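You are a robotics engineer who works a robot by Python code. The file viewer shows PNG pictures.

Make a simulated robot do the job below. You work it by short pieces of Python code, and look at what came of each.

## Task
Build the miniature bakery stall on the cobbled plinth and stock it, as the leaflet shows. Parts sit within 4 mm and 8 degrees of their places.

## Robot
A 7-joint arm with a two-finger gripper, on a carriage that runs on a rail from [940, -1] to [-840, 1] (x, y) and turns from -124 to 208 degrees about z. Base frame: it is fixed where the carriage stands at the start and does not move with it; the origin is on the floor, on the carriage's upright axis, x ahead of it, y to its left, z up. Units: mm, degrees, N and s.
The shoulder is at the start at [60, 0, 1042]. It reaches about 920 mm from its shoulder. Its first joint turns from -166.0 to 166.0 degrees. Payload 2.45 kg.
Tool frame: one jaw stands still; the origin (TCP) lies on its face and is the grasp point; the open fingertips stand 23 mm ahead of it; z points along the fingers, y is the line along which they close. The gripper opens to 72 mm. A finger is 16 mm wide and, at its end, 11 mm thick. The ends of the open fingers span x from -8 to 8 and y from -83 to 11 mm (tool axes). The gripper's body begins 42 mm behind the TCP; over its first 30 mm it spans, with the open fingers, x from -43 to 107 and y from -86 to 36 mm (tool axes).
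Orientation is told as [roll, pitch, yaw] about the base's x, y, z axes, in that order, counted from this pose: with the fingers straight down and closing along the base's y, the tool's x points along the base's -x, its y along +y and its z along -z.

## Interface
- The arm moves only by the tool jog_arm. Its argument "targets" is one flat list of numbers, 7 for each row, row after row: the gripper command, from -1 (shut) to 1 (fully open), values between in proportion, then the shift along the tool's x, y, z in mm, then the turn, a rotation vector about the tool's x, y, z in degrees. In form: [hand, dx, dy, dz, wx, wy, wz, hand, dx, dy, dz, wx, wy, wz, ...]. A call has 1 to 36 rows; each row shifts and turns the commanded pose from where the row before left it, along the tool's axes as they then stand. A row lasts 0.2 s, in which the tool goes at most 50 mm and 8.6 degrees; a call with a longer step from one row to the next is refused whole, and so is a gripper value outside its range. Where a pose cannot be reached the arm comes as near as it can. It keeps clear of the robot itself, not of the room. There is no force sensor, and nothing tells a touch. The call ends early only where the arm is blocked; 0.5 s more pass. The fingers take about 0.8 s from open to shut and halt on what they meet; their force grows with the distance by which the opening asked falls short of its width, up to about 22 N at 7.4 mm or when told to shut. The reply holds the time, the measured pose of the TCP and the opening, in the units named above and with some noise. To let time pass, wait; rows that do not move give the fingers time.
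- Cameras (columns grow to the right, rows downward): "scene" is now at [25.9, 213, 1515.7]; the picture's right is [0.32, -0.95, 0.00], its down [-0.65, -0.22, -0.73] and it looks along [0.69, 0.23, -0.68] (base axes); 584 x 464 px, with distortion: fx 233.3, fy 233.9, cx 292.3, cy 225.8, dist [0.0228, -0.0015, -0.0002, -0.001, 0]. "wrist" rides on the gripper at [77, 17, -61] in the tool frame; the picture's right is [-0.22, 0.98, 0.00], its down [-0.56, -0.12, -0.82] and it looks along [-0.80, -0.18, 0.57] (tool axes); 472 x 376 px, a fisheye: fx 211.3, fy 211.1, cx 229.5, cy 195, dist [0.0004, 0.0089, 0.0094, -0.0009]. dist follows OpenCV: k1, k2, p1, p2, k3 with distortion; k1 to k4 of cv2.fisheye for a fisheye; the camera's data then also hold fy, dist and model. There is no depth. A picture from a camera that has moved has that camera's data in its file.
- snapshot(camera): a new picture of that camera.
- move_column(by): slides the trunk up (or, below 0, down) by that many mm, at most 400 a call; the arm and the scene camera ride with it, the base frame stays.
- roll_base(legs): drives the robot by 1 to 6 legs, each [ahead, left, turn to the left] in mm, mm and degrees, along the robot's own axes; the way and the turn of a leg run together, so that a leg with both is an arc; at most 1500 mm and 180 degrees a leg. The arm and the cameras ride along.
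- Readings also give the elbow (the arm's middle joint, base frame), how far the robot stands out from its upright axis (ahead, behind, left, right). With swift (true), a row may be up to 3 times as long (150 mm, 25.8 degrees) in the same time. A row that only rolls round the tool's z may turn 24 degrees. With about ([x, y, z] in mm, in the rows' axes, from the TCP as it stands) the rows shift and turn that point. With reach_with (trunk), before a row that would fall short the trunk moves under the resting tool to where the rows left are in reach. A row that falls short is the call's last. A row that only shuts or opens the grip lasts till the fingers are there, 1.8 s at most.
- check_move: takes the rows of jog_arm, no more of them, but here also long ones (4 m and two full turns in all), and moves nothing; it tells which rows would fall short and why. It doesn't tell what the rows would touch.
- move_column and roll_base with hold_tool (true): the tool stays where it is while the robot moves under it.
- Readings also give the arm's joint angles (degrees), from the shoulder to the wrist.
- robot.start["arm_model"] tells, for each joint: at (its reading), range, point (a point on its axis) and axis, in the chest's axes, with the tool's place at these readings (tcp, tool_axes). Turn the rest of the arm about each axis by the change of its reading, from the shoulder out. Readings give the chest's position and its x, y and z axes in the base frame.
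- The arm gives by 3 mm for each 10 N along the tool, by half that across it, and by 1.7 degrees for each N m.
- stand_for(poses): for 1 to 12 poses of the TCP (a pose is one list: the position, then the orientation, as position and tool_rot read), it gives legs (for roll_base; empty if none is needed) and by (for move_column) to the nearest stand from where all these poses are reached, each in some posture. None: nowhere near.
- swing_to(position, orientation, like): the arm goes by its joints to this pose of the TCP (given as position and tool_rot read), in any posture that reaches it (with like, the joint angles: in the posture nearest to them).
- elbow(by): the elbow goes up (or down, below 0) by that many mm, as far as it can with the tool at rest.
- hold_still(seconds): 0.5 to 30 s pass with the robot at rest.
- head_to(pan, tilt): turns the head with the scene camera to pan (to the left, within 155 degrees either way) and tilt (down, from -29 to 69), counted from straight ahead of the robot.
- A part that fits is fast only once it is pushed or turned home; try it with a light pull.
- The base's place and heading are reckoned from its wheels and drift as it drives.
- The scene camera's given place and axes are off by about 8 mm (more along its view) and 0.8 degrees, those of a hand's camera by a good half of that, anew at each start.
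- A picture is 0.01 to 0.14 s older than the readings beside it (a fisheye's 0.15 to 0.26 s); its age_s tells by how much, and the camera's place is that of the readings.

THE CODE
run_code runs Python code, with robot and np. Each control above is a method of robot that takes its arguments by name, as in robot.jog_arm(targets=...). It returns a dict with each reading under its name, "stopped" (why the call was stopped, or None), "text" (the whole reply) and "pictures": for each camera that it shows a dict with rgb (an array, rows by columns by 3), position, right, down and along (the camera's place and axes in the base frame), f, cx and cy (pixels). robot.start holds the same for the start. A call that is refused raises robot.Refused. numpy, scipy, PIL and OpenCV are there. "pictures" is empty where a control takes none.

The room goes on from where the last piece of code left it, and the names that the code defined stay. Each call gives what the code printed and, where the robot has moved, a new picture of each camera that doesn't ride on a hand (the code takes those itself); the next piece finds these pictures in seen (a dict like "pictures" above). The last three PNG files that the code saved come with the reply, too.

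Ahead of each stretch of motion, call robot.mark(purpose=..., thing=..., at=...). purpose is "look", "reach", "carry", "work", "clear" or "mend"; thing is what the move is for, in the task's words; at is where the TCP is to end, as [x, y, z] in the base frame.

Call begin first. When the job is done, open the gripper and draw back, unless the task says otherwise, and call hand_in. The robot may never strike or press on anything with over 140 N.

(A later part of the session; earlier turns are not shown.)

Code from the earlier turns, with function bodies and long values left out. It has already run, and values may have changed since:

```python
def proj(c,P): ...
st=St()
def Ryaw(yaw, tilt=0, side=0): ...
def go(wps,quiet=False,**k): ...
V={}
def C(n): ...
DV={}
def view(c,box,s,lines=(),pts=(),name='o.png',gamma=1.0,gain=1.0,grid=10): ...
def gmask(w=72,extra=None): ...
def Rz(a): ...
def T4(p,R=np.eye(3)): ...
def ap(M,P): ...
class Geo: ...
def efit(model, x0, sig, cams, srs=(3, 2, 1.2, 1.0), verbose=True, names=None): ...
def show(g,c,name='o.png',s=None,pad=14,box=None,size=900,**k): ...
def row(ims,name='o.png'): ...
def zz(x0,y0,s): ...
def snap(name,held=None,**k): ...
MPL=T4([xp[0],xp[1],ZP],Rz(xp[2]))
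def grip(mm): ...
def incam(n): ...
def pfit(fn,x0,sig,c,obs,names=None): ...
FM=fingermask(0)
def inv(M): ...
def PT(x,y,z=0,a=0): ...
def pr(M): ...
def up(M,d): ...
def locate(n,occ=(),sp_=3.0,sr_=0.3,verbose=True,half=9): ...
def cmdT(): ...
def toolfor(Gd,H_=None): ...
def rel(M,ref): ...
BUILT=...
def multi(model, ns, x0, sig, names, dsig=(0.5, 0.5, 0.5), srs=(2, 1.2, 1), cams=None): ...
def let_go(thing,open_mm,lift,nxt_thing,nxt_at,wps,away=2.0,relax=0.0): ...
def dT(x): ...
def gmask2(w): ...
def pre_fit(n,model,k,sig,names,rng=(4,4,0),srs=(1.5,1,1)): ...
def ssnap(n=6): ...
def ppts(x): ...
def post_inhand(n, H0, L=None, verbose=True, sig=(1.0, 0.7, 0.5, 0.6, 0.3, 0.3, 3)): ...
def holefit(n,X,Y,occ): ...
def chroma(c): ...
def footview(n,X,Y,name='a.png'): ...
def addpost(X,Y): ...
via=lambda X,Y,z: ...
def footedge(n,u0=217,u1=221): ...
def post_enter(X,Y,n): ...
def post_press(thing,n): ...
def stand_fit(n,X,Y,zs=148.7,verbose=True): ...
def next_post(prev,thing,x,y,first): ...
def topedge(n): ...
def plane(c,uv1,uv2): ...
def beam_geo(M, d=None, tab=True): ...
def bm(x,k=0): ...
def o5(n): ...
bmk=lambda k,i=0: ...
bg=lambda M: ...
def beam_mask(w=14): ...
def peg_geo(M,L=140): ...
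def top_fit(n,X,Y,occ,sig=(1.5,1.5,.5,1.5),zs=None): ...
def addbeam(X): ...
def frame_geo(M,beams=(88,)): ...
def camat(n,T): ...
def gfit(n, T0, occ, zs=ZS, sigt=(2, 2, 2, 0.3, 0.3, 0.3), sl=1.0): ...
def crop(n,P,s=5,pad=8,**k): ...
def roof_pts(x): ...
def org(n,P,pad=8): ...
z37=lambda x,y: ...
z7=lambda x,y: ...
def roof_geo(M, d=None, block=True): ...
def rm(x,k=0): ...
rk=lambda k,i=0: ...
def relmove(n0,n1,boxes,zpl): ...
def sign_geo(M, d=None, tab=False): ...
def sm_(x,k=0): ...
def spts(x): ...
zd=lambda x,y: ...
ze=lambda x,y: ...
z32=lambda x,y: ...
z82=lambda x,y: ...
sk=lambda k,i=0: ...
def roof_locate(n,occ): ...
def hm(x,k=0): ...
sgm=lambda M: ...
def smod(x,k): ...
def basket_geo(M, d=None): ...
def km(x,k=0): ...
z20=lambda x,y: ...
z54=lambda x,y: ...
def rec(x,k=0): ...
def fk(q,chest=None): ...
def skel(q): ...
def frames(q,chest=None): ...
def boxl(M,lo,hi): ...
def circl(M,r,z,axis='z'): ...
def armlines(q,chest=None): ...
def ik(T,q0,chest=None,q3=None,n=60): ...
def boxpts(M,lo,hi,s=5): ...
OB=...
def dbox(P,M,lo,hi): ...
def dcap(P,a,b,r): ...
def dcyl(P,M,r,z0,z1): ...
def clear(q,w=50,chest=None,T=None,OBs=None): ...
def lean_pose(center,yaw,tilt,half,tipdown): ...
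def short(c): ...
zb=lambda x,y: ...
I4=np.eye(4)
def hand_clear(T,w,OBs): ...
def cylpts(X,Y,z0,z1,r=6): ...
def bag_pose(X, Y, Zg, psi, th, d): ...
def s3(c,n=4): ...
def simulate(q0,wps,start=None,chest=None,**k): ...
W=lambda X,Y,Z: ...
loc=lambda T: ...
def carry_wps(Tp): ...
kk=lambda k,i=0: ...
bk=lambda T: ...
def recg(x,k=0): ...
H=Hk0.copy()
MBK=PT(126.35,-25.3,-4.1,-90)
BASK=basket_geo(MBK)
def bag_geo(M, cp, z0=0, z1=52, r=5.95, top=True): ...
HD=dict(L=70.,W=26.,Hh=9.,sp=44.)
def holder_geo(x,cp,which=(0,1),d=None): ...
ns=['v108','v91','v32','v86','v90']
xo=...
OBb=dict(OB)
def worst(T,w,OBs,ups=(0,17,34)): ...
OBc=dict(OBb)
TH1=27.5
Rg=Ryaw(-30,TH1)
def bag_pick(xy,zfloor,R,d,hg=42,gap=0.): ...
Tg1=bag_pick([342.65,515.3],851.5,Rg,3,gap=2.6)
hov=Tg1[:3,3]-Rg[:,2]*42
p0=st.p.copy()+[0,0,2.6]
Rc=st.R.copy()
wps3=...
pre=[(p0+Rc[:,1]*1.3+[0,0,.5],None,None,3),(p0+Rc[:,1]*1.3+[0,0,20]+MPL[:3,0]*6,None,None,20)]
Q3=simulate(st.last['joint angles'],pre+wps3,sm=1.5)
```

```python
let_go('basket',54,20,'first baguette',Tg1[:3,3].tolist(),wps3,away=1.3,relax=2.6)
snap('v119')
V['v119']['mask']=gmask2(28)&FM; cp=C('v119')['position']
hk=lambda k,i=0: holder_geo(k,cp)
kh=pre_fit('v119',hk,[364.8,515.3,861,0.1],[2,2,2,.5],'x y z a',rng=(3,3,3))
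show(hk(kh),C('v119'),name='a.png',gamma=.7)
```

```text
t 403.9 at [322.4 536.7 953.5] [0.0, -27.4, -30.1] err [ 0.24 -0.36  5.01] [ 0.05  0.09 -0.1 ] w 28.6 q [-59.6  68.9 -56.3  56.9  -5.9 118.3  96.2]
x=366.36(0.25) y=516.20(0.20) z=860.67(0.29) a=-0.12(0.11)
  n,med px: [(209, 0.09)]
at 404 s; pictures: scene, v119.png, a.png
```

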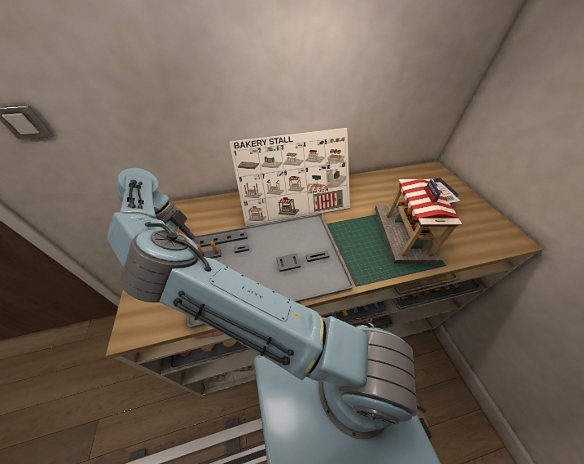

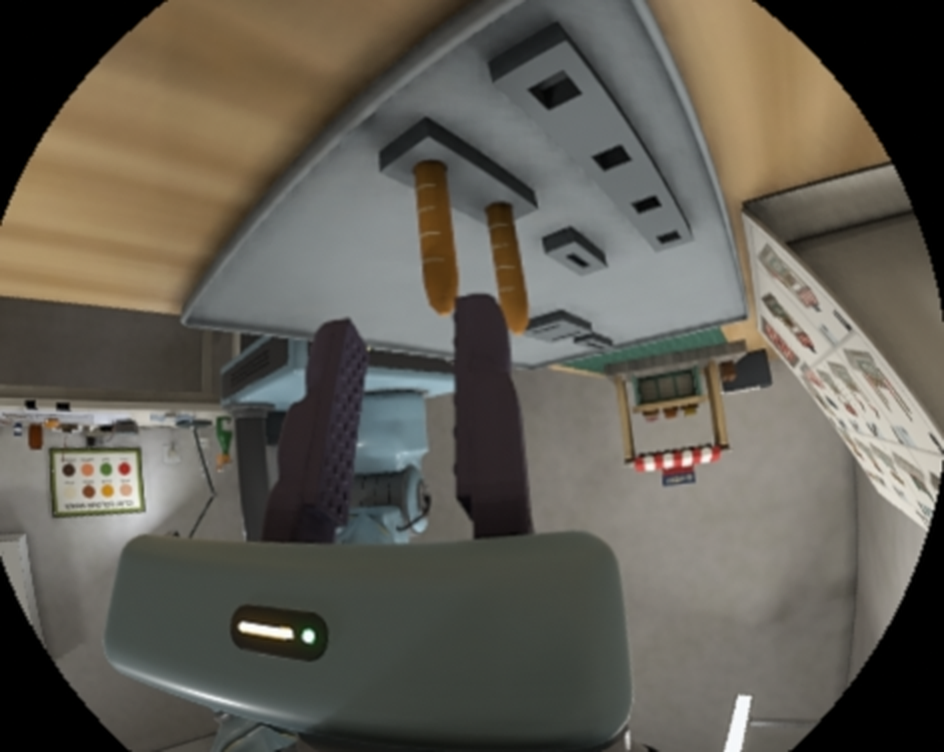

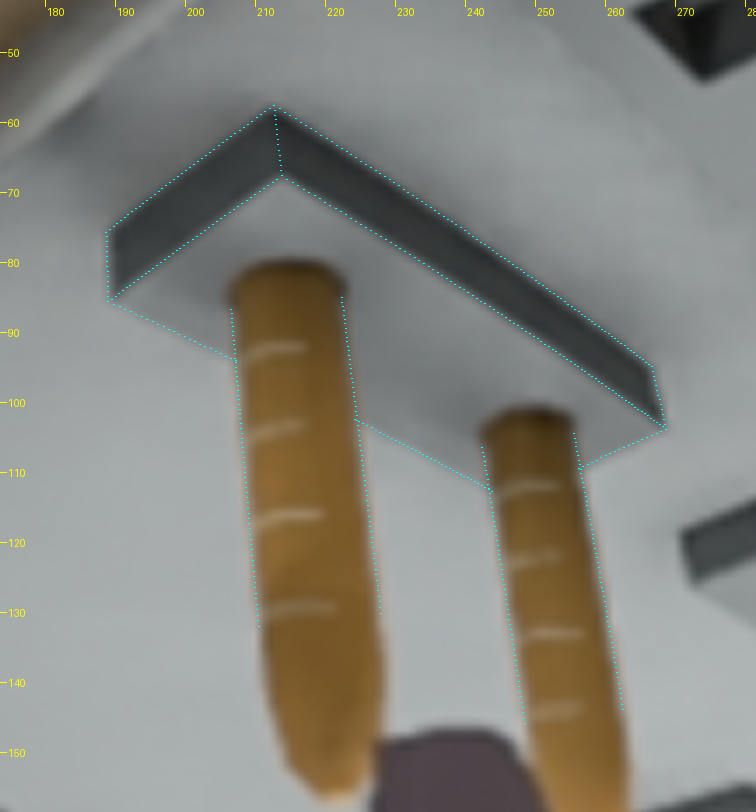

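```python
def bag_grasp(kh,i,R,d,hg,n0,n1):
    global H
    M=T4(kh[:3],Rz(kh[3]))@T4([(i-.5)*HD['sp'],0,-HD['Hh']]); b=M[:3,3]
    p=bag_pick(b[:2],b[2],R,d,hg=hg,gap=-0.3)[:3,3]
    go([(p-R[:,2]*26+R[:,1]*2.8,R),(p-R[:,2]*6+R[:,1]*2.2,R,None,12),(p,R,None,6)],sm=1.5)
    grip(0); snap(n0,save=False); assert abs(st.m['w']-11)<2.5
    V[n0]['mask']=gmask2(11)&FM; cp=C(n0)['position']
    k2=efit(lambda k,j=0:holder_geo(k,cp,which=WH),kh,[2,2,2,.3],[C(n0)],srs=(3,2,1.2,1),names='x y z a')
    M=T4(k2[:3],Rz(k2[3]))@T4([(i-.5)*HD['sp'],0,-HD['Hh']])
    H=inv(cmdT())@T4(M[:3,3],Rz(np.degrees(np.arctan2(R[1,0],R[0,0])))); print('foot in tool',H[:3,3])
    robot.mark(purpose='carry',thing='first baguette' if i==0 else 'second baguette',at=PT(126,-36 if i==0 else -14,55)[:3,3].tolist())
    go([(st.p+[0,0,12],None,None,2.2)],sm=1); snap(n1,save=False)
    ims=[]
    for n in (n0,n1):
        g=bag_geo(H,incam(n)['position']); g.addcirc(H,0,0,6,z=0); g.box=[]; ims.append(show(g,incam(n),name=None,gamma=.6,box=(170,70,275,215),s=6))
    row(ims,'a.png')
WH=(0,1)
bag_grasp(kh,0,Rg,3,42,'v120','v121')
```

```text
t 405.6 at [339.  524.5 914.5] [0.0, -27.4, -30.1] err [-0.05 -1.3   4.36] [ 0.05  0.09 -0.1 ] w 28.6 q [-62.2  70.  -57.   65.7   1.  108.4  98.3]
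t 406.3 at [338.9 524.4 914.4] [0.0, -27.4, -30.1] err [-0.15 -1.4   4.26] [ 0.05  0.09 -0.1 ] w 10.3 q [-62.2  70.  -56.9  65.7   1.  108.4  98.3]
x=365.93(0.19) y=517.19(0.15) z=861.89(0.16) a=-0.27(0.10)
  n,med px: [(197, 0.1)]
foot in tool [19.63 -5.01 55.76]
t 408.4 at [340.  525.2 926.1] [-0.1, -27.1, -30.1] err [ 0.95 -0.6   3.96] [ 0.12  0.39 -0.15] w 10.3 q [-62.1  69.  -57.   65.3  -0.4 109.7  97.8]
at 409 s; pictures: scene, a.png
```

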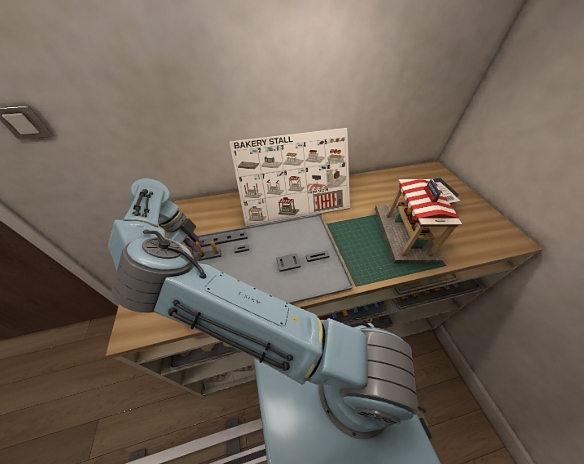

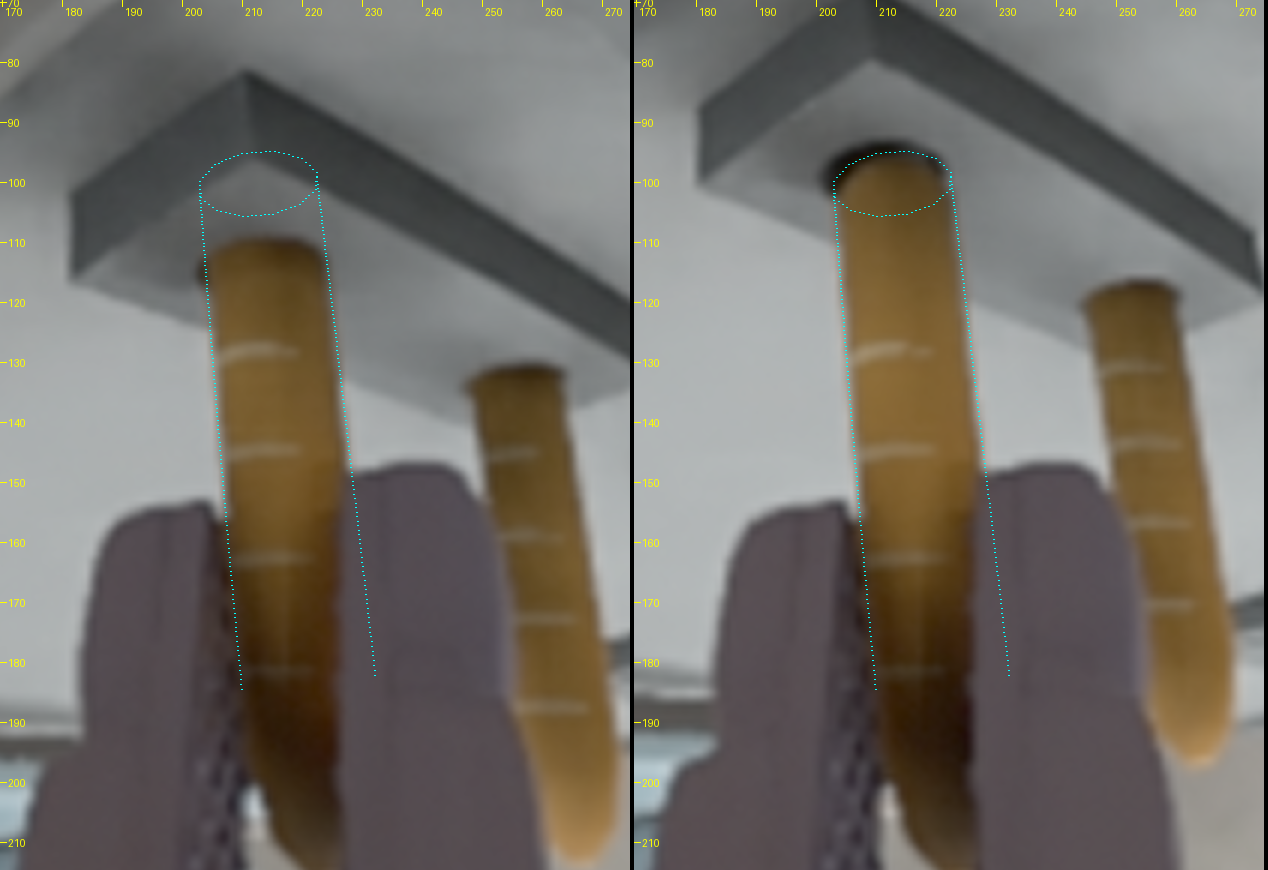

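```python
PSI=70; GOAL=PT(126.35,-36.3,29.7,90-PSI); OFF=np.eye(4)
Th=T4([-0.4,-1.2,-3.3])@toolfor(up(GOAL,5)); Rh=Th[:3,:3]; print(loc(Th)); p0=st.p.copy()
yh=76.25+90-PSI-180
wps4=[(p0+[0,0,25],None,None,15),(p0+[10,0,75],None,None,30),([700,490,1020],Ryaw(-62,TH1)),(W(45,170,130),Ryaw(yh+4,TH1)),(W(152,100,112),Rh),(W(152,25,100),Rh,None,32),(Th[:3,3]+[0,0,3]+MPL[:3,0]*9+MPL[:3,1]*12,Rh,None,22),(Th[:3,3],Rh,None,10)]
Q4=simulate(st.last['joint angles'],wps4+[(Th[:3,3]-[0,0,35],None,None,20)],sm=2)
OB['bags']=boxpts(I4,np.array([381,509,852.]),np.array([393,522,924.]),3)
bgd=lambda T:min((round(dcyl(OB[k],T@H,6,0,70)),k) for k in ('posts','counter','printer','roof','bags','basket'))
for q,T,e in Q4: 
    T=up(T,3.3); print(' ',loc(T).round(0),q.round(0),round(e,1),s3(hand_clear(T,12,{k:OB[k] for k in OB if k not in ('plinth',)}),2),'|',' '.join('%s:%d/%s'%(a,*b) for a,b in clear(q,12,OBs={k:OB[k] for k in ('roof','sign','leaflet')}).items() if a in ('fore','l4')),bgd(T))
```

```text
[134.64 -38.06  89.92]
  [-77. 712.  58.] [-62.  69. -57.  65.  -1. 110.  98.] 0.0 fixF:21.4/bags movF:32.7/bags | fore:233/leaflet l4:362/leaflet (31, 'bags')
  [-77. 712.  69.] [-62.  68. -57.  64.  -2. 112.  97.] 0.0 fixF:21.3/bags movF:32.6/bags | fore:236/leaflet l4:365/leaflet (31, 'bags')
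  [-77. 710.  90.] [-62.  66. -57.  64.  -5. 114.  96.] 0.0 fixF:28.1/bags movF:36.6/bags | fore:241/leaflet l4:372/leaflet (29, 'bags')
  [-75. 701. 115.] [-62.  64. -58.  65.  -7. 116.  94.] 0.0 fixF:45.6/bags movF:50.4/bags | fore:243/leaflet l4:379/leaflet (21, 'bags')
  [-71. 675. 130.] [-62.  61. -59.  70.  -7. 114.  94.] 0.0 fixF:53.1/bags movF:53.6/bags | fore:228/leaflet l4:383/leaflet (19, 'bags')
  [-65. 633. 133.] [-62.  59. -61.  77.  -6. 110.  94.] 0.0 movF:59.9/bags fixF:63.8/bags | fore:201/leaflet l4:381/leaflet (33, 'bags')
  [-59. 590. 136.] [-61.  57. -63.  84.  -4. 106.  94.] 0.0 movF:83.4/bags fixF:93.7/bags | fore:179/leaflet l4:376/leaflet (71, 'bags')
  [-53. 546. 139.] [-59.  56. -65.  89.  -3. 103.  93.] 0.0 cam:99.0/leaflet movF:117.9/bags | fore:166/leaflet l4:368/leaflet (113, 'bags')
  [-47. 503. 142.] [-57.  54. -67.  94.  -2. 100.  93.] 0.0 cam:89.3/leaflet hous:137.0/bags | fore:162/leaflet l4:360/leaflet (156, 'bags')
  [-41. 460. 145.] [-54.  54. -68.  97.  -2.  98.  92.] 0.0 cam:91.6/leaflet hous:161.5/leaflet | fore:164/leaflet l4:351/leaflet (199, 'bags')
  [-35. 417. 148.] [-51.  53. -70.  99.  -1.  97.  90.] 0.0 cam:94.6/leaflet hous:167.2/leaflet | fore:166/leaflet l4:341/leaflet (242, 'bags')
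  [-28. 374. 150.] [-46.  52. -71. 101.  -1.  95.  89.] 0.0 cam:97.2/leaflet l6:170.3/leaflet | fore:168/leaflet l4:331/leaflet (284, 'bags')
  [-17. 332. 149.] [-41.  53. -71. 101.  -1.  95.  88.] 0.0 cam:94.8/leaflet l6:167.8/leaflet | fore:165/leaflet l4:316/leaflet (266, 'roof')
  [ -2. 291. 145.] [-34.  54. -70.  99.  -1.  95.  87.] 0.0 cam:87.7/leaflet l6:160.2/leaflet | fore:156/leaflet l4:296/leaflet (226, 'roof')
  [ 14. 250. 141.] [-28.  56. -70.  95.  -0.  96.  86.] 0.0 cam:80.3/leaflet l6:152.1/leaflet | fore:148/leaflet l4:277/leaflet (186, 'roof')
  [ 30. 210. 137.] [-21.  57. -69.  91.  -1.  98.  85.] 0.0 cam:73.5/leaflet hous:121.0/roof | fore:139/leaflet l4:258/leaflet (146, 'roof')
  [ 51. 173. 133.] [-14.  59. -67.  85.  -1. 102.  84.] 0.0 cam:61.5/leaflet hous:83.7/roof | fore:126/leaflet l4:239/leaflet (111, 'roof')
  [ 82. 146. 127.] [ -7.  62. -65.  75.  -3. 107.  84.] 0.0 cam:39.4/leaflet hous:57.5/roof | fore:102/leaflet l4:216/leaflet (84, 'roof')
  [118. 122. 121.] [  0.  66. -63.  62.  -6. 115.  84.] 0.0 cam:17.8/leaflet conn:42.7/roof | fore:74/leaflet l4:194/leaflet (68, 'roof')
  [144.  96. 115.] [  7.  70. -61.  50.  -9. 122.  83.] 0.0 conn:37.3/roof cam:41.8/leaflet | fore:63/leaflet l4:167/roof (57, 'posts')
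  [152.  66. 110.] [ 13.  72. -60.  42. -11. 126.  81.] 0.0 conn:33.4/roof fixF:42.7/posts | fore:76/leaflet l4:133/roof (46, 'posts')
  [152.  36. 105.] [ 17.  74. -59.  38. -12. 127.  79.] 0.0 conn:25.9/roof movF:32.7/posts | fore:80/roof l4:105/roof (39, 'basket')
  [150.  11. 101.] [ 21.  75. -59.  34. -13. 128.  78.] 0.0 conn:23.8/roof hous:31.1/roof | fore:64/roof l4:82/roof (16, 'basket')
  [146. -11.  98.] [ 23.  76. -59.  31. -13. 129.  77.] 0.0 conn:20.6/roof hous:22.6/roof | fore:52/roof l4:64/roof (10, 'basket')
  [142. -27.  96.] [ 25.  76. -59.  29. -13. 129.  76.] 0.0 hous:16.1/roof conn:17.0/roof | fore:45/roof l4:53/roof (7, 'basket')
  [137. -35.  91.] [ 25.  76. -59.  31. -12. 127.  77.] 0.0 hous:12.7/posts conn:14.6/roof | fore:41/roof l4:50/roof (3, 'basket')
  [135. -38.  78.] [ 25.  77. -58.  33. -10. 124.  78.] 0.0 hous:10.8/posts conn:18.5/roof | fore:31/roof l4:45/roof (0, 'basket')
  [135. -38.  63.] [ 25.  78. -58.  34.  -8. 121.  80.] 0.0 fixF:9.1/basket movF:9.1/basket | fore:20/roof l4:39/roof (0, 'basket')
  [135. -38.  58.] [ 25.  78. -58.  34.  -8. 121.  80.] 0.0 fixF:4.2/basket movF:4.2/basket | fore:17/roof l4:36/roof (0, 'basket')
at 409 s; pictures: none, as the robot has not moved
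```

```python
wps4[3]=(W(42,155,130),Ryaw(yh+4,TH1)); wps4[4]=(W(152,88,112),Rh)
go(wps4,sm=2)
snap('v122'); assert st.m['w']>8
def bag_locate(n,dv):
    V[n]['mask']=gmask(12); DV[n]=np.r_[0,0,0,dv]; Tc=T4(dv)@cmdT()
    occ=[(Tc@H,np.array([-7,-7,-1.]),np.array([7,7,72.]))]+EXTRA
    T1=locate(n,occ+BUILT.box,sp_=3)
    def mod(x,k):
        g=basket_geo(MBK@dT(np.r_[x[:3],0,0,x[3]])); g.box+=occ; return g
    x=efit(mod,[0,0,0,0],[.6,.6,.6,.5],[C(n)],srs=(2,1.2,1),names='bx by bz rz')
    return T1,x,mod(x,0)
EXTRA=[]
Tn,xb_,g=bag_locate('v122',np.array([0.4,1.2,3.3])); print('foot vs goal',rel(Tn@H,GOAL))
h=bag_geo(Tn@H,C('v122')['position'],z0=6); h.addcirc(Tn@H,0,0,3,z=0); h.box=[]; g.seg+=h.seg; g.box=g.box[:1]
row([show(g,C('v122'),name=None,gamma=.55,box=(150,45,250,150),s=8),view(C('v122'),(150,45,250,150),8,name=None,gamma=.55)],'a.png')
```

```text
t 414.7 at [1118.3  550.8  965.2] [-0.3, -27.3, -83.7] err [ 0.04 -2.44  3.72] [ 0.17  0.29 -0.09] w 10.3 q [ 25.1  75.3 -58.2  33.3 -11.9 125.5  76.3]
v122 located with 35 med px 0.04 tool-cmd [0.41 1.13 3.47] [ 0.22  0.14 -0.01] sd [0.48 0.45 0.54]
bx=-0.44(0.10) by=-0.47(0.32) bz=0.07(0.26) rz=-0.04(0.44)
  n,med px: [(70, 0.31)]
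foot vs goal [ 0.17  0.12  5.15  0.11 -0.23 -0.01]
at 415 s; pictures: scene, v122.png, a.png
```

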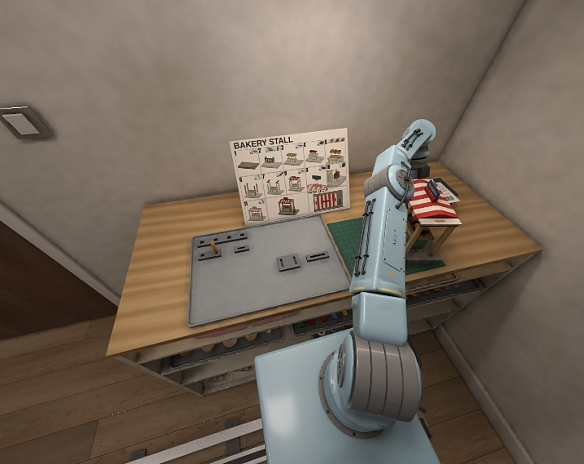

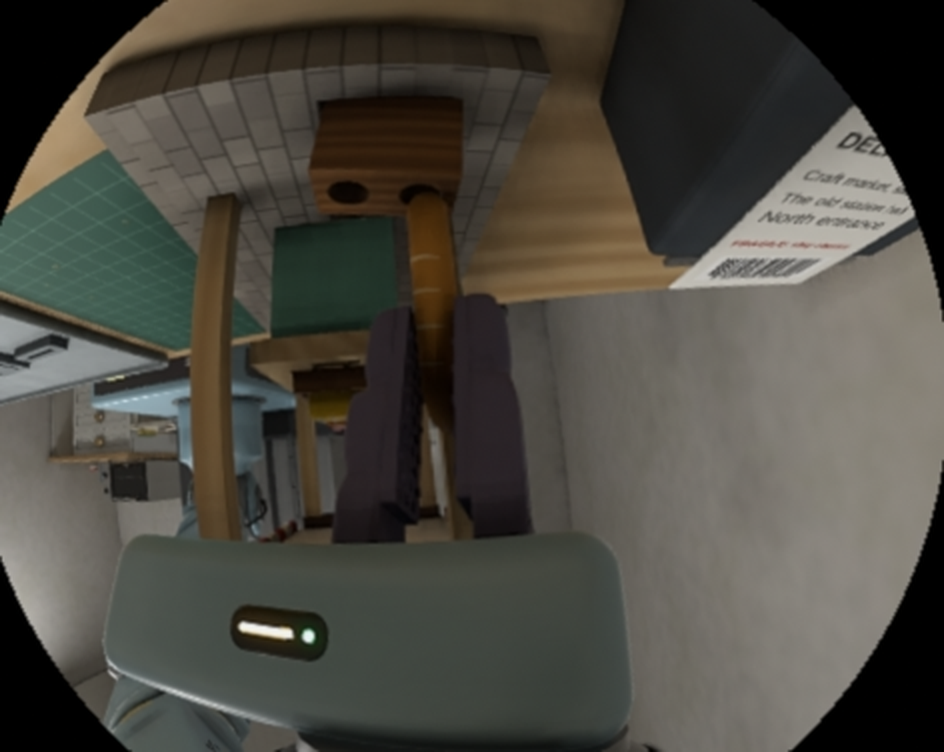

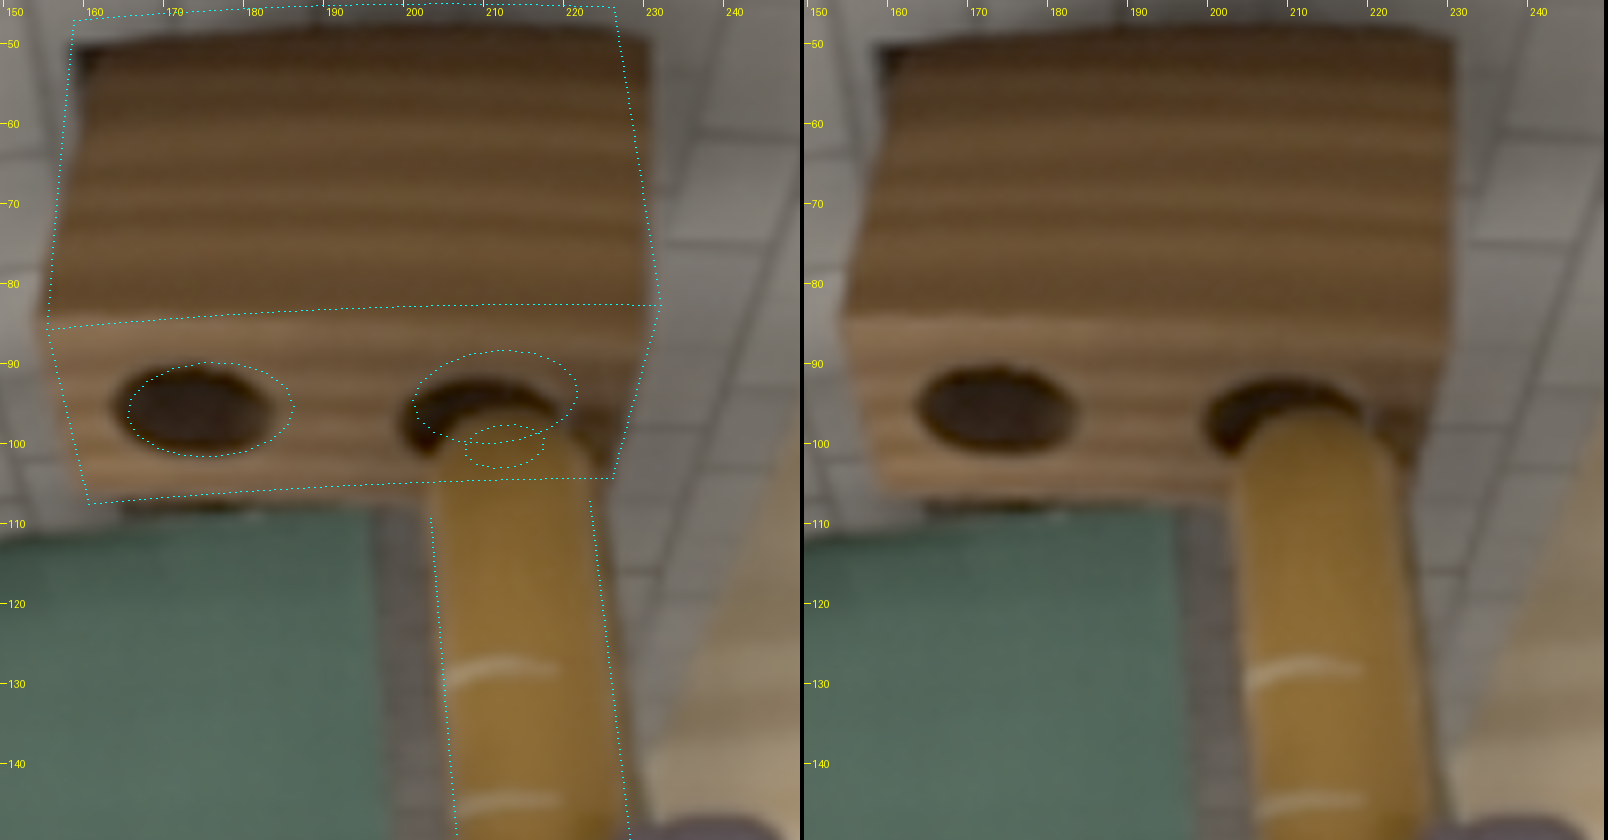

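```python
z=zz(150,45,8); c=C('v122')
def kpts(x): return ap(MBK@dT(x),[[-22,12,33.8],[22,12,33.8],[-22,-12,33.8],[-11,0,33.8],[11,0,33.8],[22,12,0]])
xk6=pfit(kpts,np.zeros(6),[3,3,3,5,10,5],c,[z(35,320),z(648,335),z(78,497),z(193,411),z(476,424),z(652,38)])
occ=[(Tn@H,np.array([-6.5,-6.5,-1.]),np.array([6.5,6.5,72.])),(MPL,np.array([139.,-70,-10]),np.array([152.,70,0.]))]
def kmod(x,k=0):
    g=basket_geo(MBK@dT(x)); g.box+=occ; return g
xk6=efit(kmod,xk6,[2,2,2,2,3,2],[c],srs=(2,1.2,1),names='x y z rx ry rz')
Mk=MBK@dT(xk6); print(ap(inv(MPL)@Mk,[[sx*22,sy*12,0] for sx in (-1,1) for sy in (-1,1)]))
g=kmod(xk6); g.addrect(PT(126.15,-25.1),0,0,24.9,45.1)
row([show(g,c,name=None,gamma=.5,box=(150,38,250,115),s=8),view(c,(150,38,250,115),8,name=None,gamma=.5)],'a.png')
view(C('v119'),(340,165,395,205),14,name='b.png',gamma=.6)
```

```text
[ 2.35 -0.89  1.57 -1.   -6.77  0.9 ] res [-0.52 -0.42 -0.18  0.44  0.11 -0.13  0.32  0.2   0.66 -0.15 -0.44  0.01]
x=2.38(0.20) y=0.22(0.31) z=2.39(0.19) rx=-0.66(0.32) ry=-6.86(0.36) rz=0.57(0.54)
  n,med px: [(132, 0.13)]
[[114.34  -5.95  -4.19]
 [138.34  -5.73  -4.48]
 [114.81 -49.63   1.06]
 [138.8  -49.41   0.77]]
at 415 s; pictures: a.png, b.png
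```

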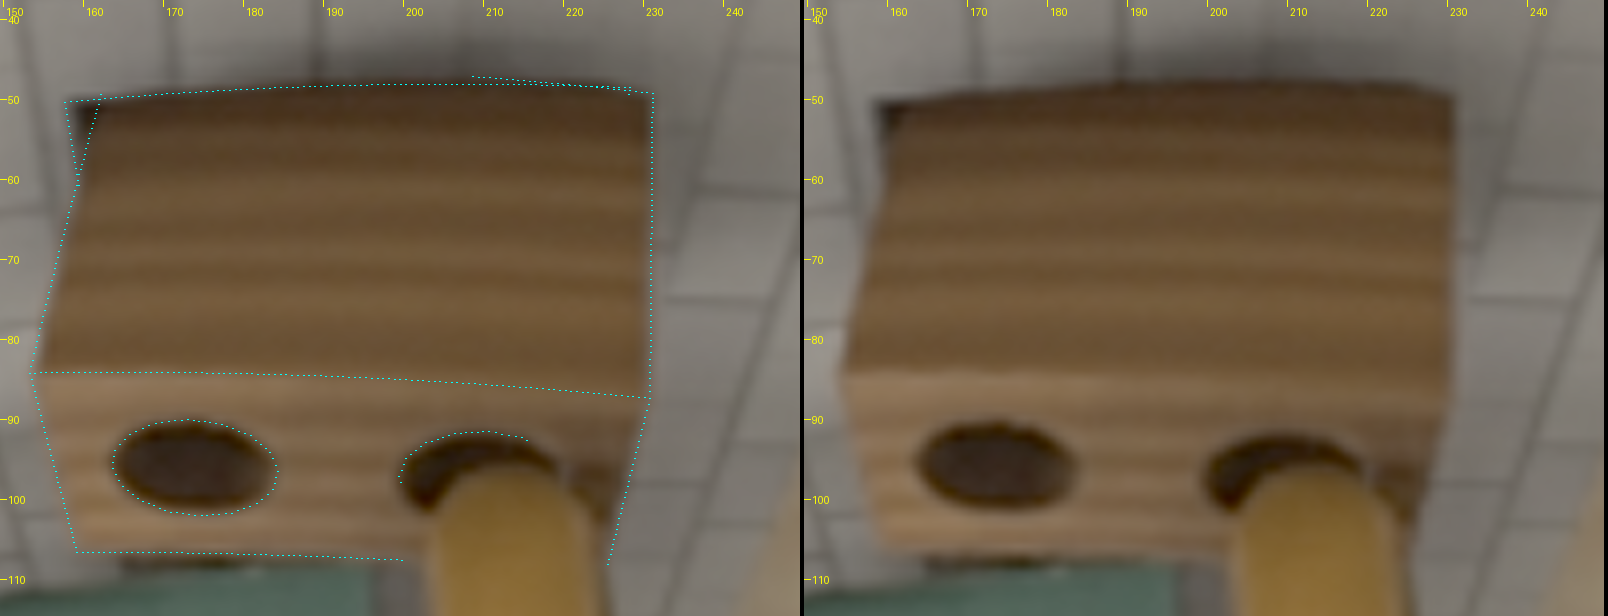

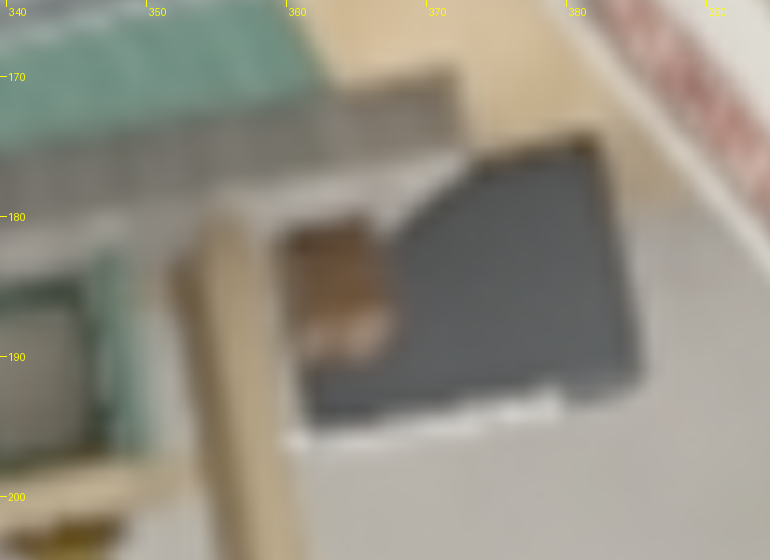

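```python
Mk=up(Mk,-0.3); OFF=inv(Tn)@cmdT(); Rrel=(inv(MBK)@GOAL)[:3,:3]
def bag_in(Mb,depth,s=1): return Mb@T4([s*11,0,33.8-depth],Rrel)
Mslid=T4(MPL[:3,1]*3.2)@Mk; Mf=PT(126.3,-24.5,-4.1,-90)
seq=[bag_in(Mk,-3),bag_in(Mk,10),bag_in(Mk,21),bag_in(Mslid,21),bag_in(Mf,21),bag_in(PT(126.3,-25.,-4.1,-90),31)]
q=np.array(st.last['joint angles']); print('now',rel(Tn@H,seq[0]))
for B in seq:
    T=B@inv(H); q,e=ik(T@OFF,q); print(loc(B).round(1),loc(T).round(0),q.round(0),round(e,1),s3(hand_clear(T,12,{k:OB[k] for k in ('roof','posts','printer','counter')}),3),'|',' '.join('%s:%d/%s'%(a,*b) for a,b in clear(q,12,OBs={k:OB[k] for k in ('roof','sign')}).items() if a in ('fore','l4')))
row([view(C('v101'),(325,140,385,205),14,name=None,gamma=.6).rotate(135)],'a.png')
```

```text
now [-1.2  -1.46 -1.22  6.33 -3.2  -0.59]
[127.1 -34.2  35.8] [137. -29.  94.] [ 20.  75. -61.  38. -11. 118.  82.] 0.0 hous:14.2/posts conn:15.1/roof movF:25.5/posts | fore:48/roof l4:73/roof
[126.9 -35.8  22.9] [137. -31.  81.] [ 20.  76. -61.  39.  -9. 116.  84.] 0.0 hous:13.5/posts conn:20.7/roof movF:24.7/posts | fore:38/roof l4:66/roof
[126.8 -37.1  12. ] [137. -32.  70.] [ 20.  77. -61.  39.  -8. 115.  85.] 0.0 hous:12.9/posts movF:24.0/posts conn:25.6/roof | fore:30/roof l4:61/roof
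[126.8 -33.9  12. ] [137. -29.  70.] [ 20.  77. -61.  40.  -8. 115.  85.] 0.0 hous:14.0/posts movF:25.4/posts conn:25.6/roof | fore:32/roof l4:64/roof
[126.3 -35.5   8.7] [136. -37.  67.] [ 25.  77. -58.  34.  -9. 122.  79.] 0.0 hous:11.7/posts conn:20.9/posts movF:22.1/posts | fore:23/roof l4:41/roof
[126.3 -36.   -1.3] [136. -38.  57.] [ 25.  78. -58.  34.  -8. 120.  80.] 0.0 hous:11.8/posts conn:20.8/posts movF:21.9/posts | fore:16/roof l4:36/roof
at 415 s; pictures: a.png
```

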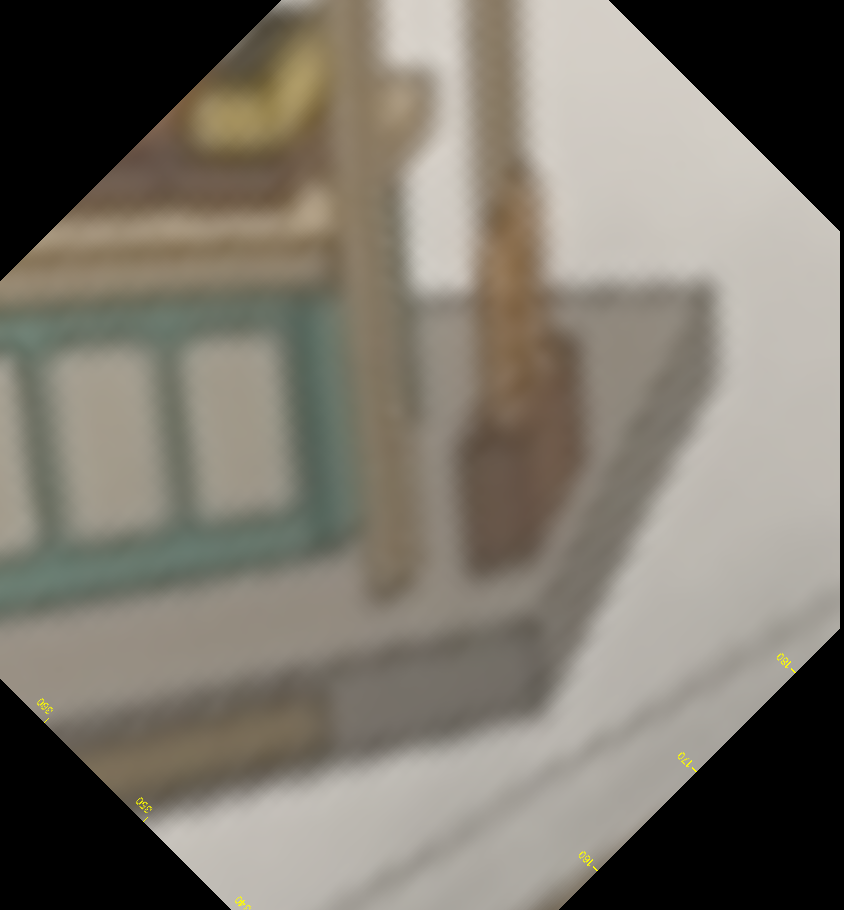

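```python
mouth=ap(Mk,[[11,0,33.8]])[0]; Rk_=(MBK@dT(np.r_[0,0,0,0,xk6[4],0.3]))[:3,:3]; Mk=T4(mouth-Rk_@np.array([11,0,33.8]),Rk_); print(ap(inv(MPL)@Mk,[[sx*22,sy*12,0] for sx in (-1,1) for sy in (-1,1)]))
robot.mark(purpose='mend',thing='basket',at=toolfor(bag_in(Mf,23))[:3,3].tolist()); z0=st.m['p'][2]-st.p[2]
go([(*pr(toolfor(bag_in(Mk,-3))),None,3),(*pr(toolfor(bag_in(Mk,8))),None,2.6),(*pr(toolfor(bag_in(Mk,23))),None,3.5)],sm=1,w=3)
print('give',st.m['p'][2]-st.p[2]-z0)
def basket_state(n,dv,x0):
    global Tn
    snap(n,save=False); V[n]['mask']=gmask(12); DV[n]=np.r_[0,0,0,dv]
    Tn=locate(n,[(T4(dv)@cmdT()@H,np.array([-7,-7,-1.]),np.array([7,7,72.])),(MBK,np.array([-26,-13,0.]),np.array([27,13,40.]))]+EXTRA+BUILT.box,sp_=3)
    occ=[(Tn@H,np.array([-6.5,-6.5,-1.]),np.array([6.5,6.5,72.])),(MPL,np.array([139.,-70,-10]),np.array([152.,70,0.]))]+EXTRA
    def kmod(x,k=0):
        g=basket_geo(MBK@dT(x)); g.box+=occ; return g
    x=efit(kmod,x0,[2,.6,1,1,4,1],[C(n)],srs=(3,2,1.2,1),names='x y z rx ry rz')
    print('bottom corners',ap(inv(MPL)@MBK@dT(x),[[sx*22,sy*12,0] for sx in (-1,1) for sy in (-1,1)]).round(1).tolist(),'foot',loc(Tn@H))
    g=kmod(x); uv=proj(C(n),ap(MBK,[[0,0,20]]))[0]; box=(uv[0]-55,uv[1]-45,uv[0]+55,uv[1]+60)
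    row([show(g,C(n),name=None,gamma=.5,box=box,s=7),view(C(n),box,7,name=None,gamma=.5)],'a.png'); return x
xk7=basket_state('v123',np.array([0.4,1.2,3.5]),xk6)
```

```text
[[114.89  -5.9   -4.64]
 [138.89  -5.77  -4.64]
 [115.12 -49.58   0.62]
 [139.12 -49.46   0.61]]
t 418.1 at [1112.1  553.5  938.6] [7.7, -29.6, -87.1] err [-0.87 -1.82  2.16] [ 0.3  -0.11  0.05] w 10.3 q [ 19.2  76.  -60.8  42.4  -6.5 111.7  85.7]
give -1.7643804737648452
v123 located with 27 med px 0.04 tool-cmd [-1.06  0.99  2.64] [0.31 0.08 0.05] sd [0.47 0.43 0.58]
x=1.90(0.14) y=0.11(0.23) z=1.80(0.12) rx=0.14(0.33) ry=-7.02(0.25) rz=0.31(0.46)
  n,med px: [(140, 0.15)]
bottom corners [[114.3, -5.4, -5.0], [138.3, -5.3, -5.0], [114.6, -49.1, 0.4], [138.6, -49.0, 0.4]] foot [126.68 -36.4    9.2 ]
at 419 s; pictures: scene, a.png
```

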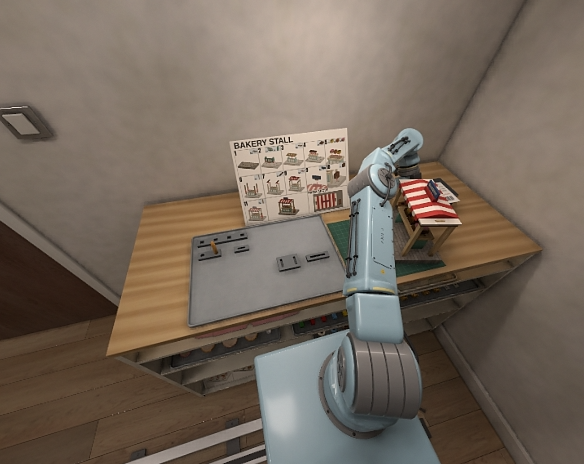

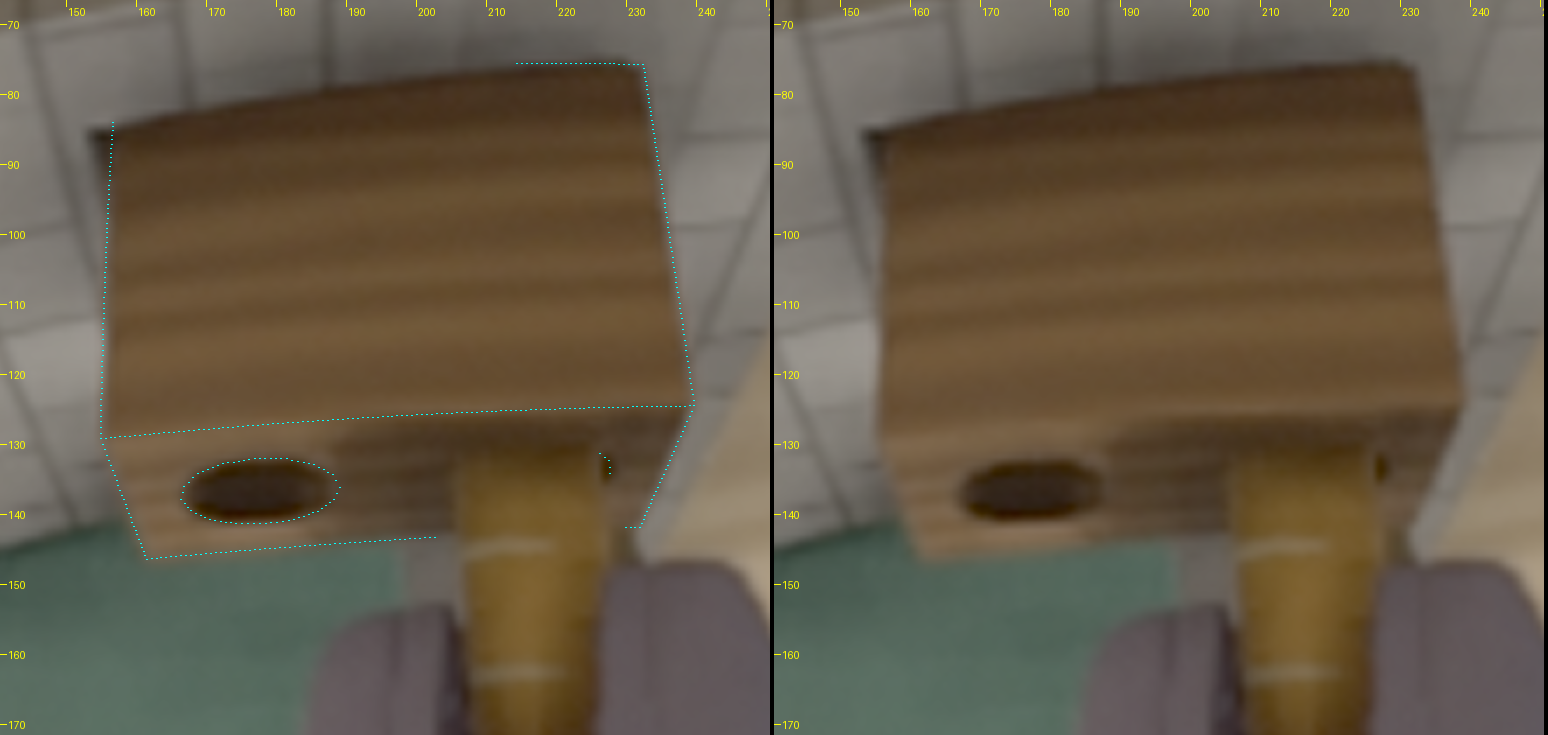

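```python
OFF0=OFF.copy(); OFF1=inv(Tn)@cmdT()
Ta=T4(MPL[:3,1]*2.3)@cmdT()
OFFm=dT((rel(OFF0,I4)+rel(OFF1,I4))/2)
Tb=bag_in(PT(126.3,-24.5,-4.3,-90),24)@inv(H)@OFFm
go([(*pr(Ta),None,1.2),(*pr(Tb),None,2.5)],sm=0.6,w=1.6)
xk8=basket_state('v124',np.array([0.,1.1,3.2]),np.array([0,0,0,0,-1,0.]))
```

```text
t 420.4 at [1117.2  552.2  934.8] [0.2, -27.6, -83.8] err [-0.84 -1.35  2.35] [ 0.19 -0.08  0.04] w 10.3 q [ 24.1  76.9 -57.6  35.9  -8.7 120.1  79.9]
v124 located with 26 med px 0.05 tool-cmd [-0.69  0.61  1.98] [ 0.29  0.02 -0.18] sd [0.48 0.57 0.64]
x=-0.69(0.13) y=-0.14(0.24) z=-0.80(0.12) rx=0.17(0.37) ry=-0.28(0.25) rz=-1.20(0.47)
  n,med px: [(130, 0.14)]
bottom corners [[114.7, -2.4, -5.0], [138.7, -2.9, -5.0], [113.8, -46.4, -4.8], [137.8, -46.9, -4.8]] foot [125.81 -35.14   4.35]
at 421 s; pictures: scene, a.png
```

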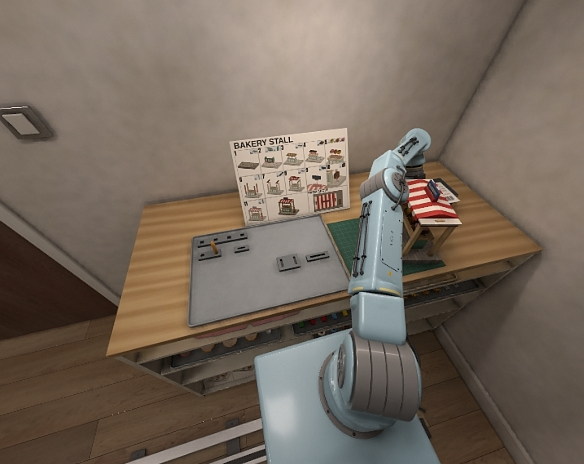

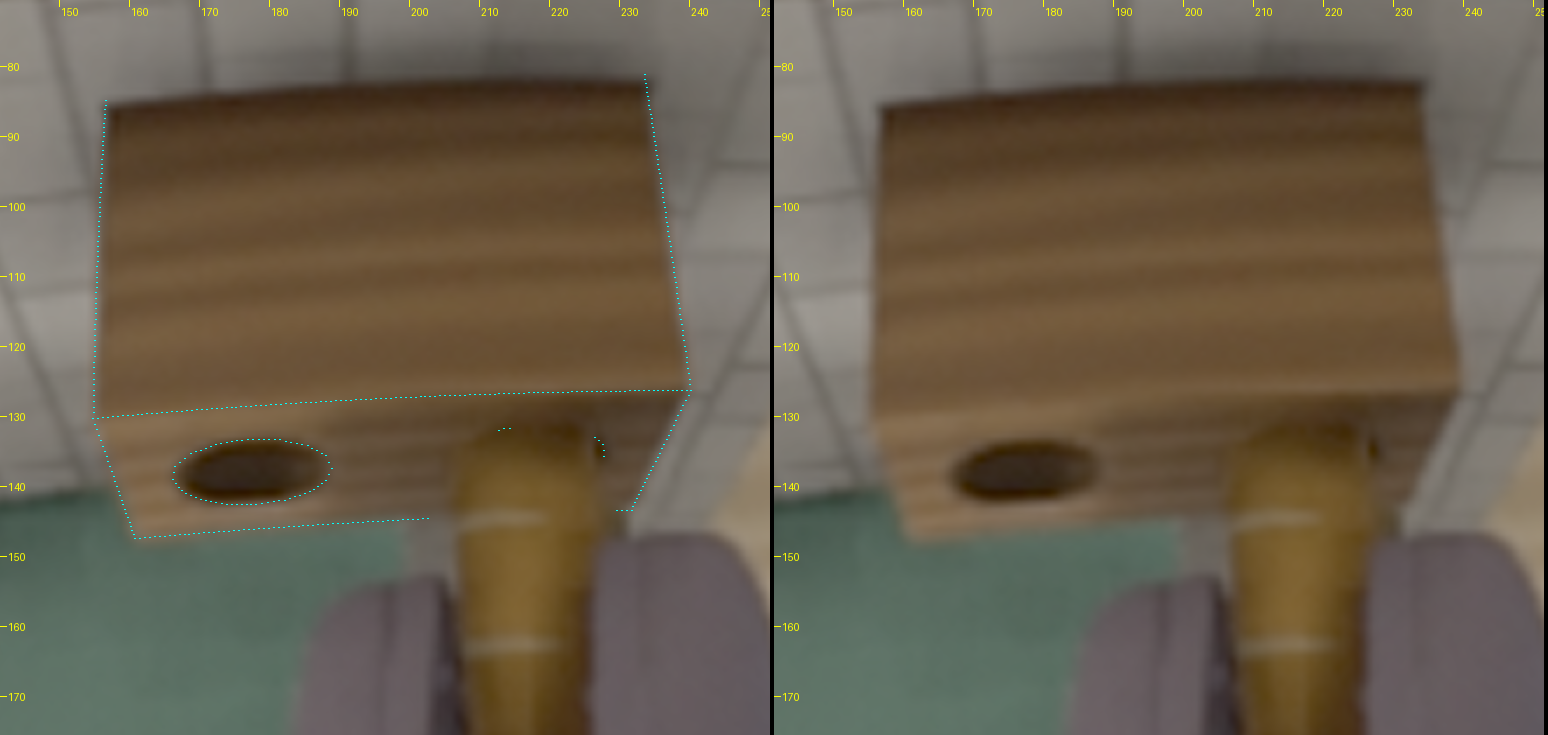

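```python
t=st.p+[0,0,-7.5]-0.5*MPL[:3,1]+0.3*MPL[:3,0]; robot.mark(purpose='work',thing='first baguette',at=t.tolist()); z0=st.m['p'][2]-st.p[2]
go([(t,None,None,2.0)],sm=1); print('give',st.m['p'][2]-st.p[2]-z0)
xk9=basket_state('v125',np.array([-0.3,0.8,4.]),xk8)
```

```text
t 422.0 at [1117.8  551.   935.2] [0.3, -27.6, -83.8] err [-0.8  -2.72 10.25] [ 0.2  -0.17  0.09] w 10.3 q [ 24.2  77.2 -57.6  35.5  -8.7 120.2  80.1]
give 7.800000000000068
locate: too few 0
Traceback (most recent call last):
  File "code227", line 3, in <module>
    xk9=basket_state('v125',np.array([-0.3,0.8,4.]),xk8)
  File "code225", line 9, in basket_state
    occ=[(Tn@H,np.array([-6.5,-6.5,-1.]),np.array([6.5,6.5,72.])),(MPL,np.array([139.,-70,-10]),np.array([152.,70,0.]))]+EXTRA
          ~~^~
ValueError: matmul: Input operand 0 does not have enough dimensions (has 0, gufunc core with signature (n?,k),(k,m?)->(n?,m?) requires 1)
at 423 s; pictures: scene
```

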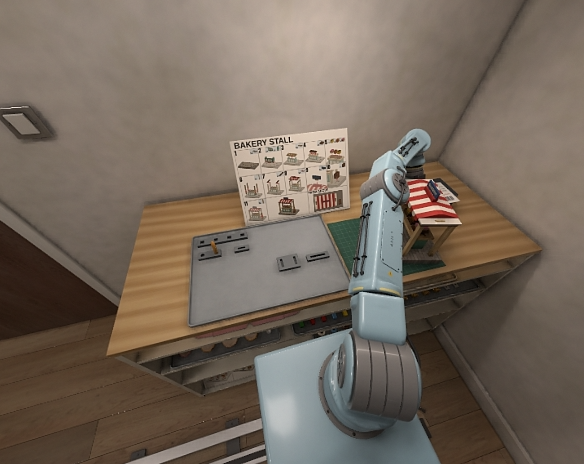

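```python
n='v125'; DV[n]=np.r_[0,0,0,-0.7,0.6,9.5]
Tn=locate(n,[(T4([0,0,9.5])@cmdT()@H,np.array([-7,-7,-1.]),np.array([7,7,72.])),(MBK,np.array([-26,-13,0.]),np.array([27,13,40.]))]+BUILT.box,sp_=3); print(loc(Tn@H))
row([view(C(k),(145,70,260,230),5,name=None,gamma=.5) for k in ('v123','v124','v125')],'a.png')
Sx=ssnap(10); row([view(Sx,(375,115,480,275),6,name=None)],'b.png')
print(clear(st.last['joint angles'],12,OBs={k:OB[k] for k in ('roof','sign','posts','printer')}))
```

```text
v125 located with 26 med px 0.04 tool-cmd [-1.07  0.33  8.5 ] [ 0.26 -0.03 -0.15] sd [0.48 0.56 0.63]
[125.73 -35.4    3.37]
{'fing': (18, 'posts'), 'hous': (8, 'posts'), 'conn': (16, 'posts'), 'cam': (39, 'printer'), 'flange': (35, 'roof'), 'l6': (43, 'roof'), 'wrist': (70, 'roof'), 'fore': (22, 'roof'), 'l4': (42, 'roof')}
at 423 s; pictures: a.png, b.png
```

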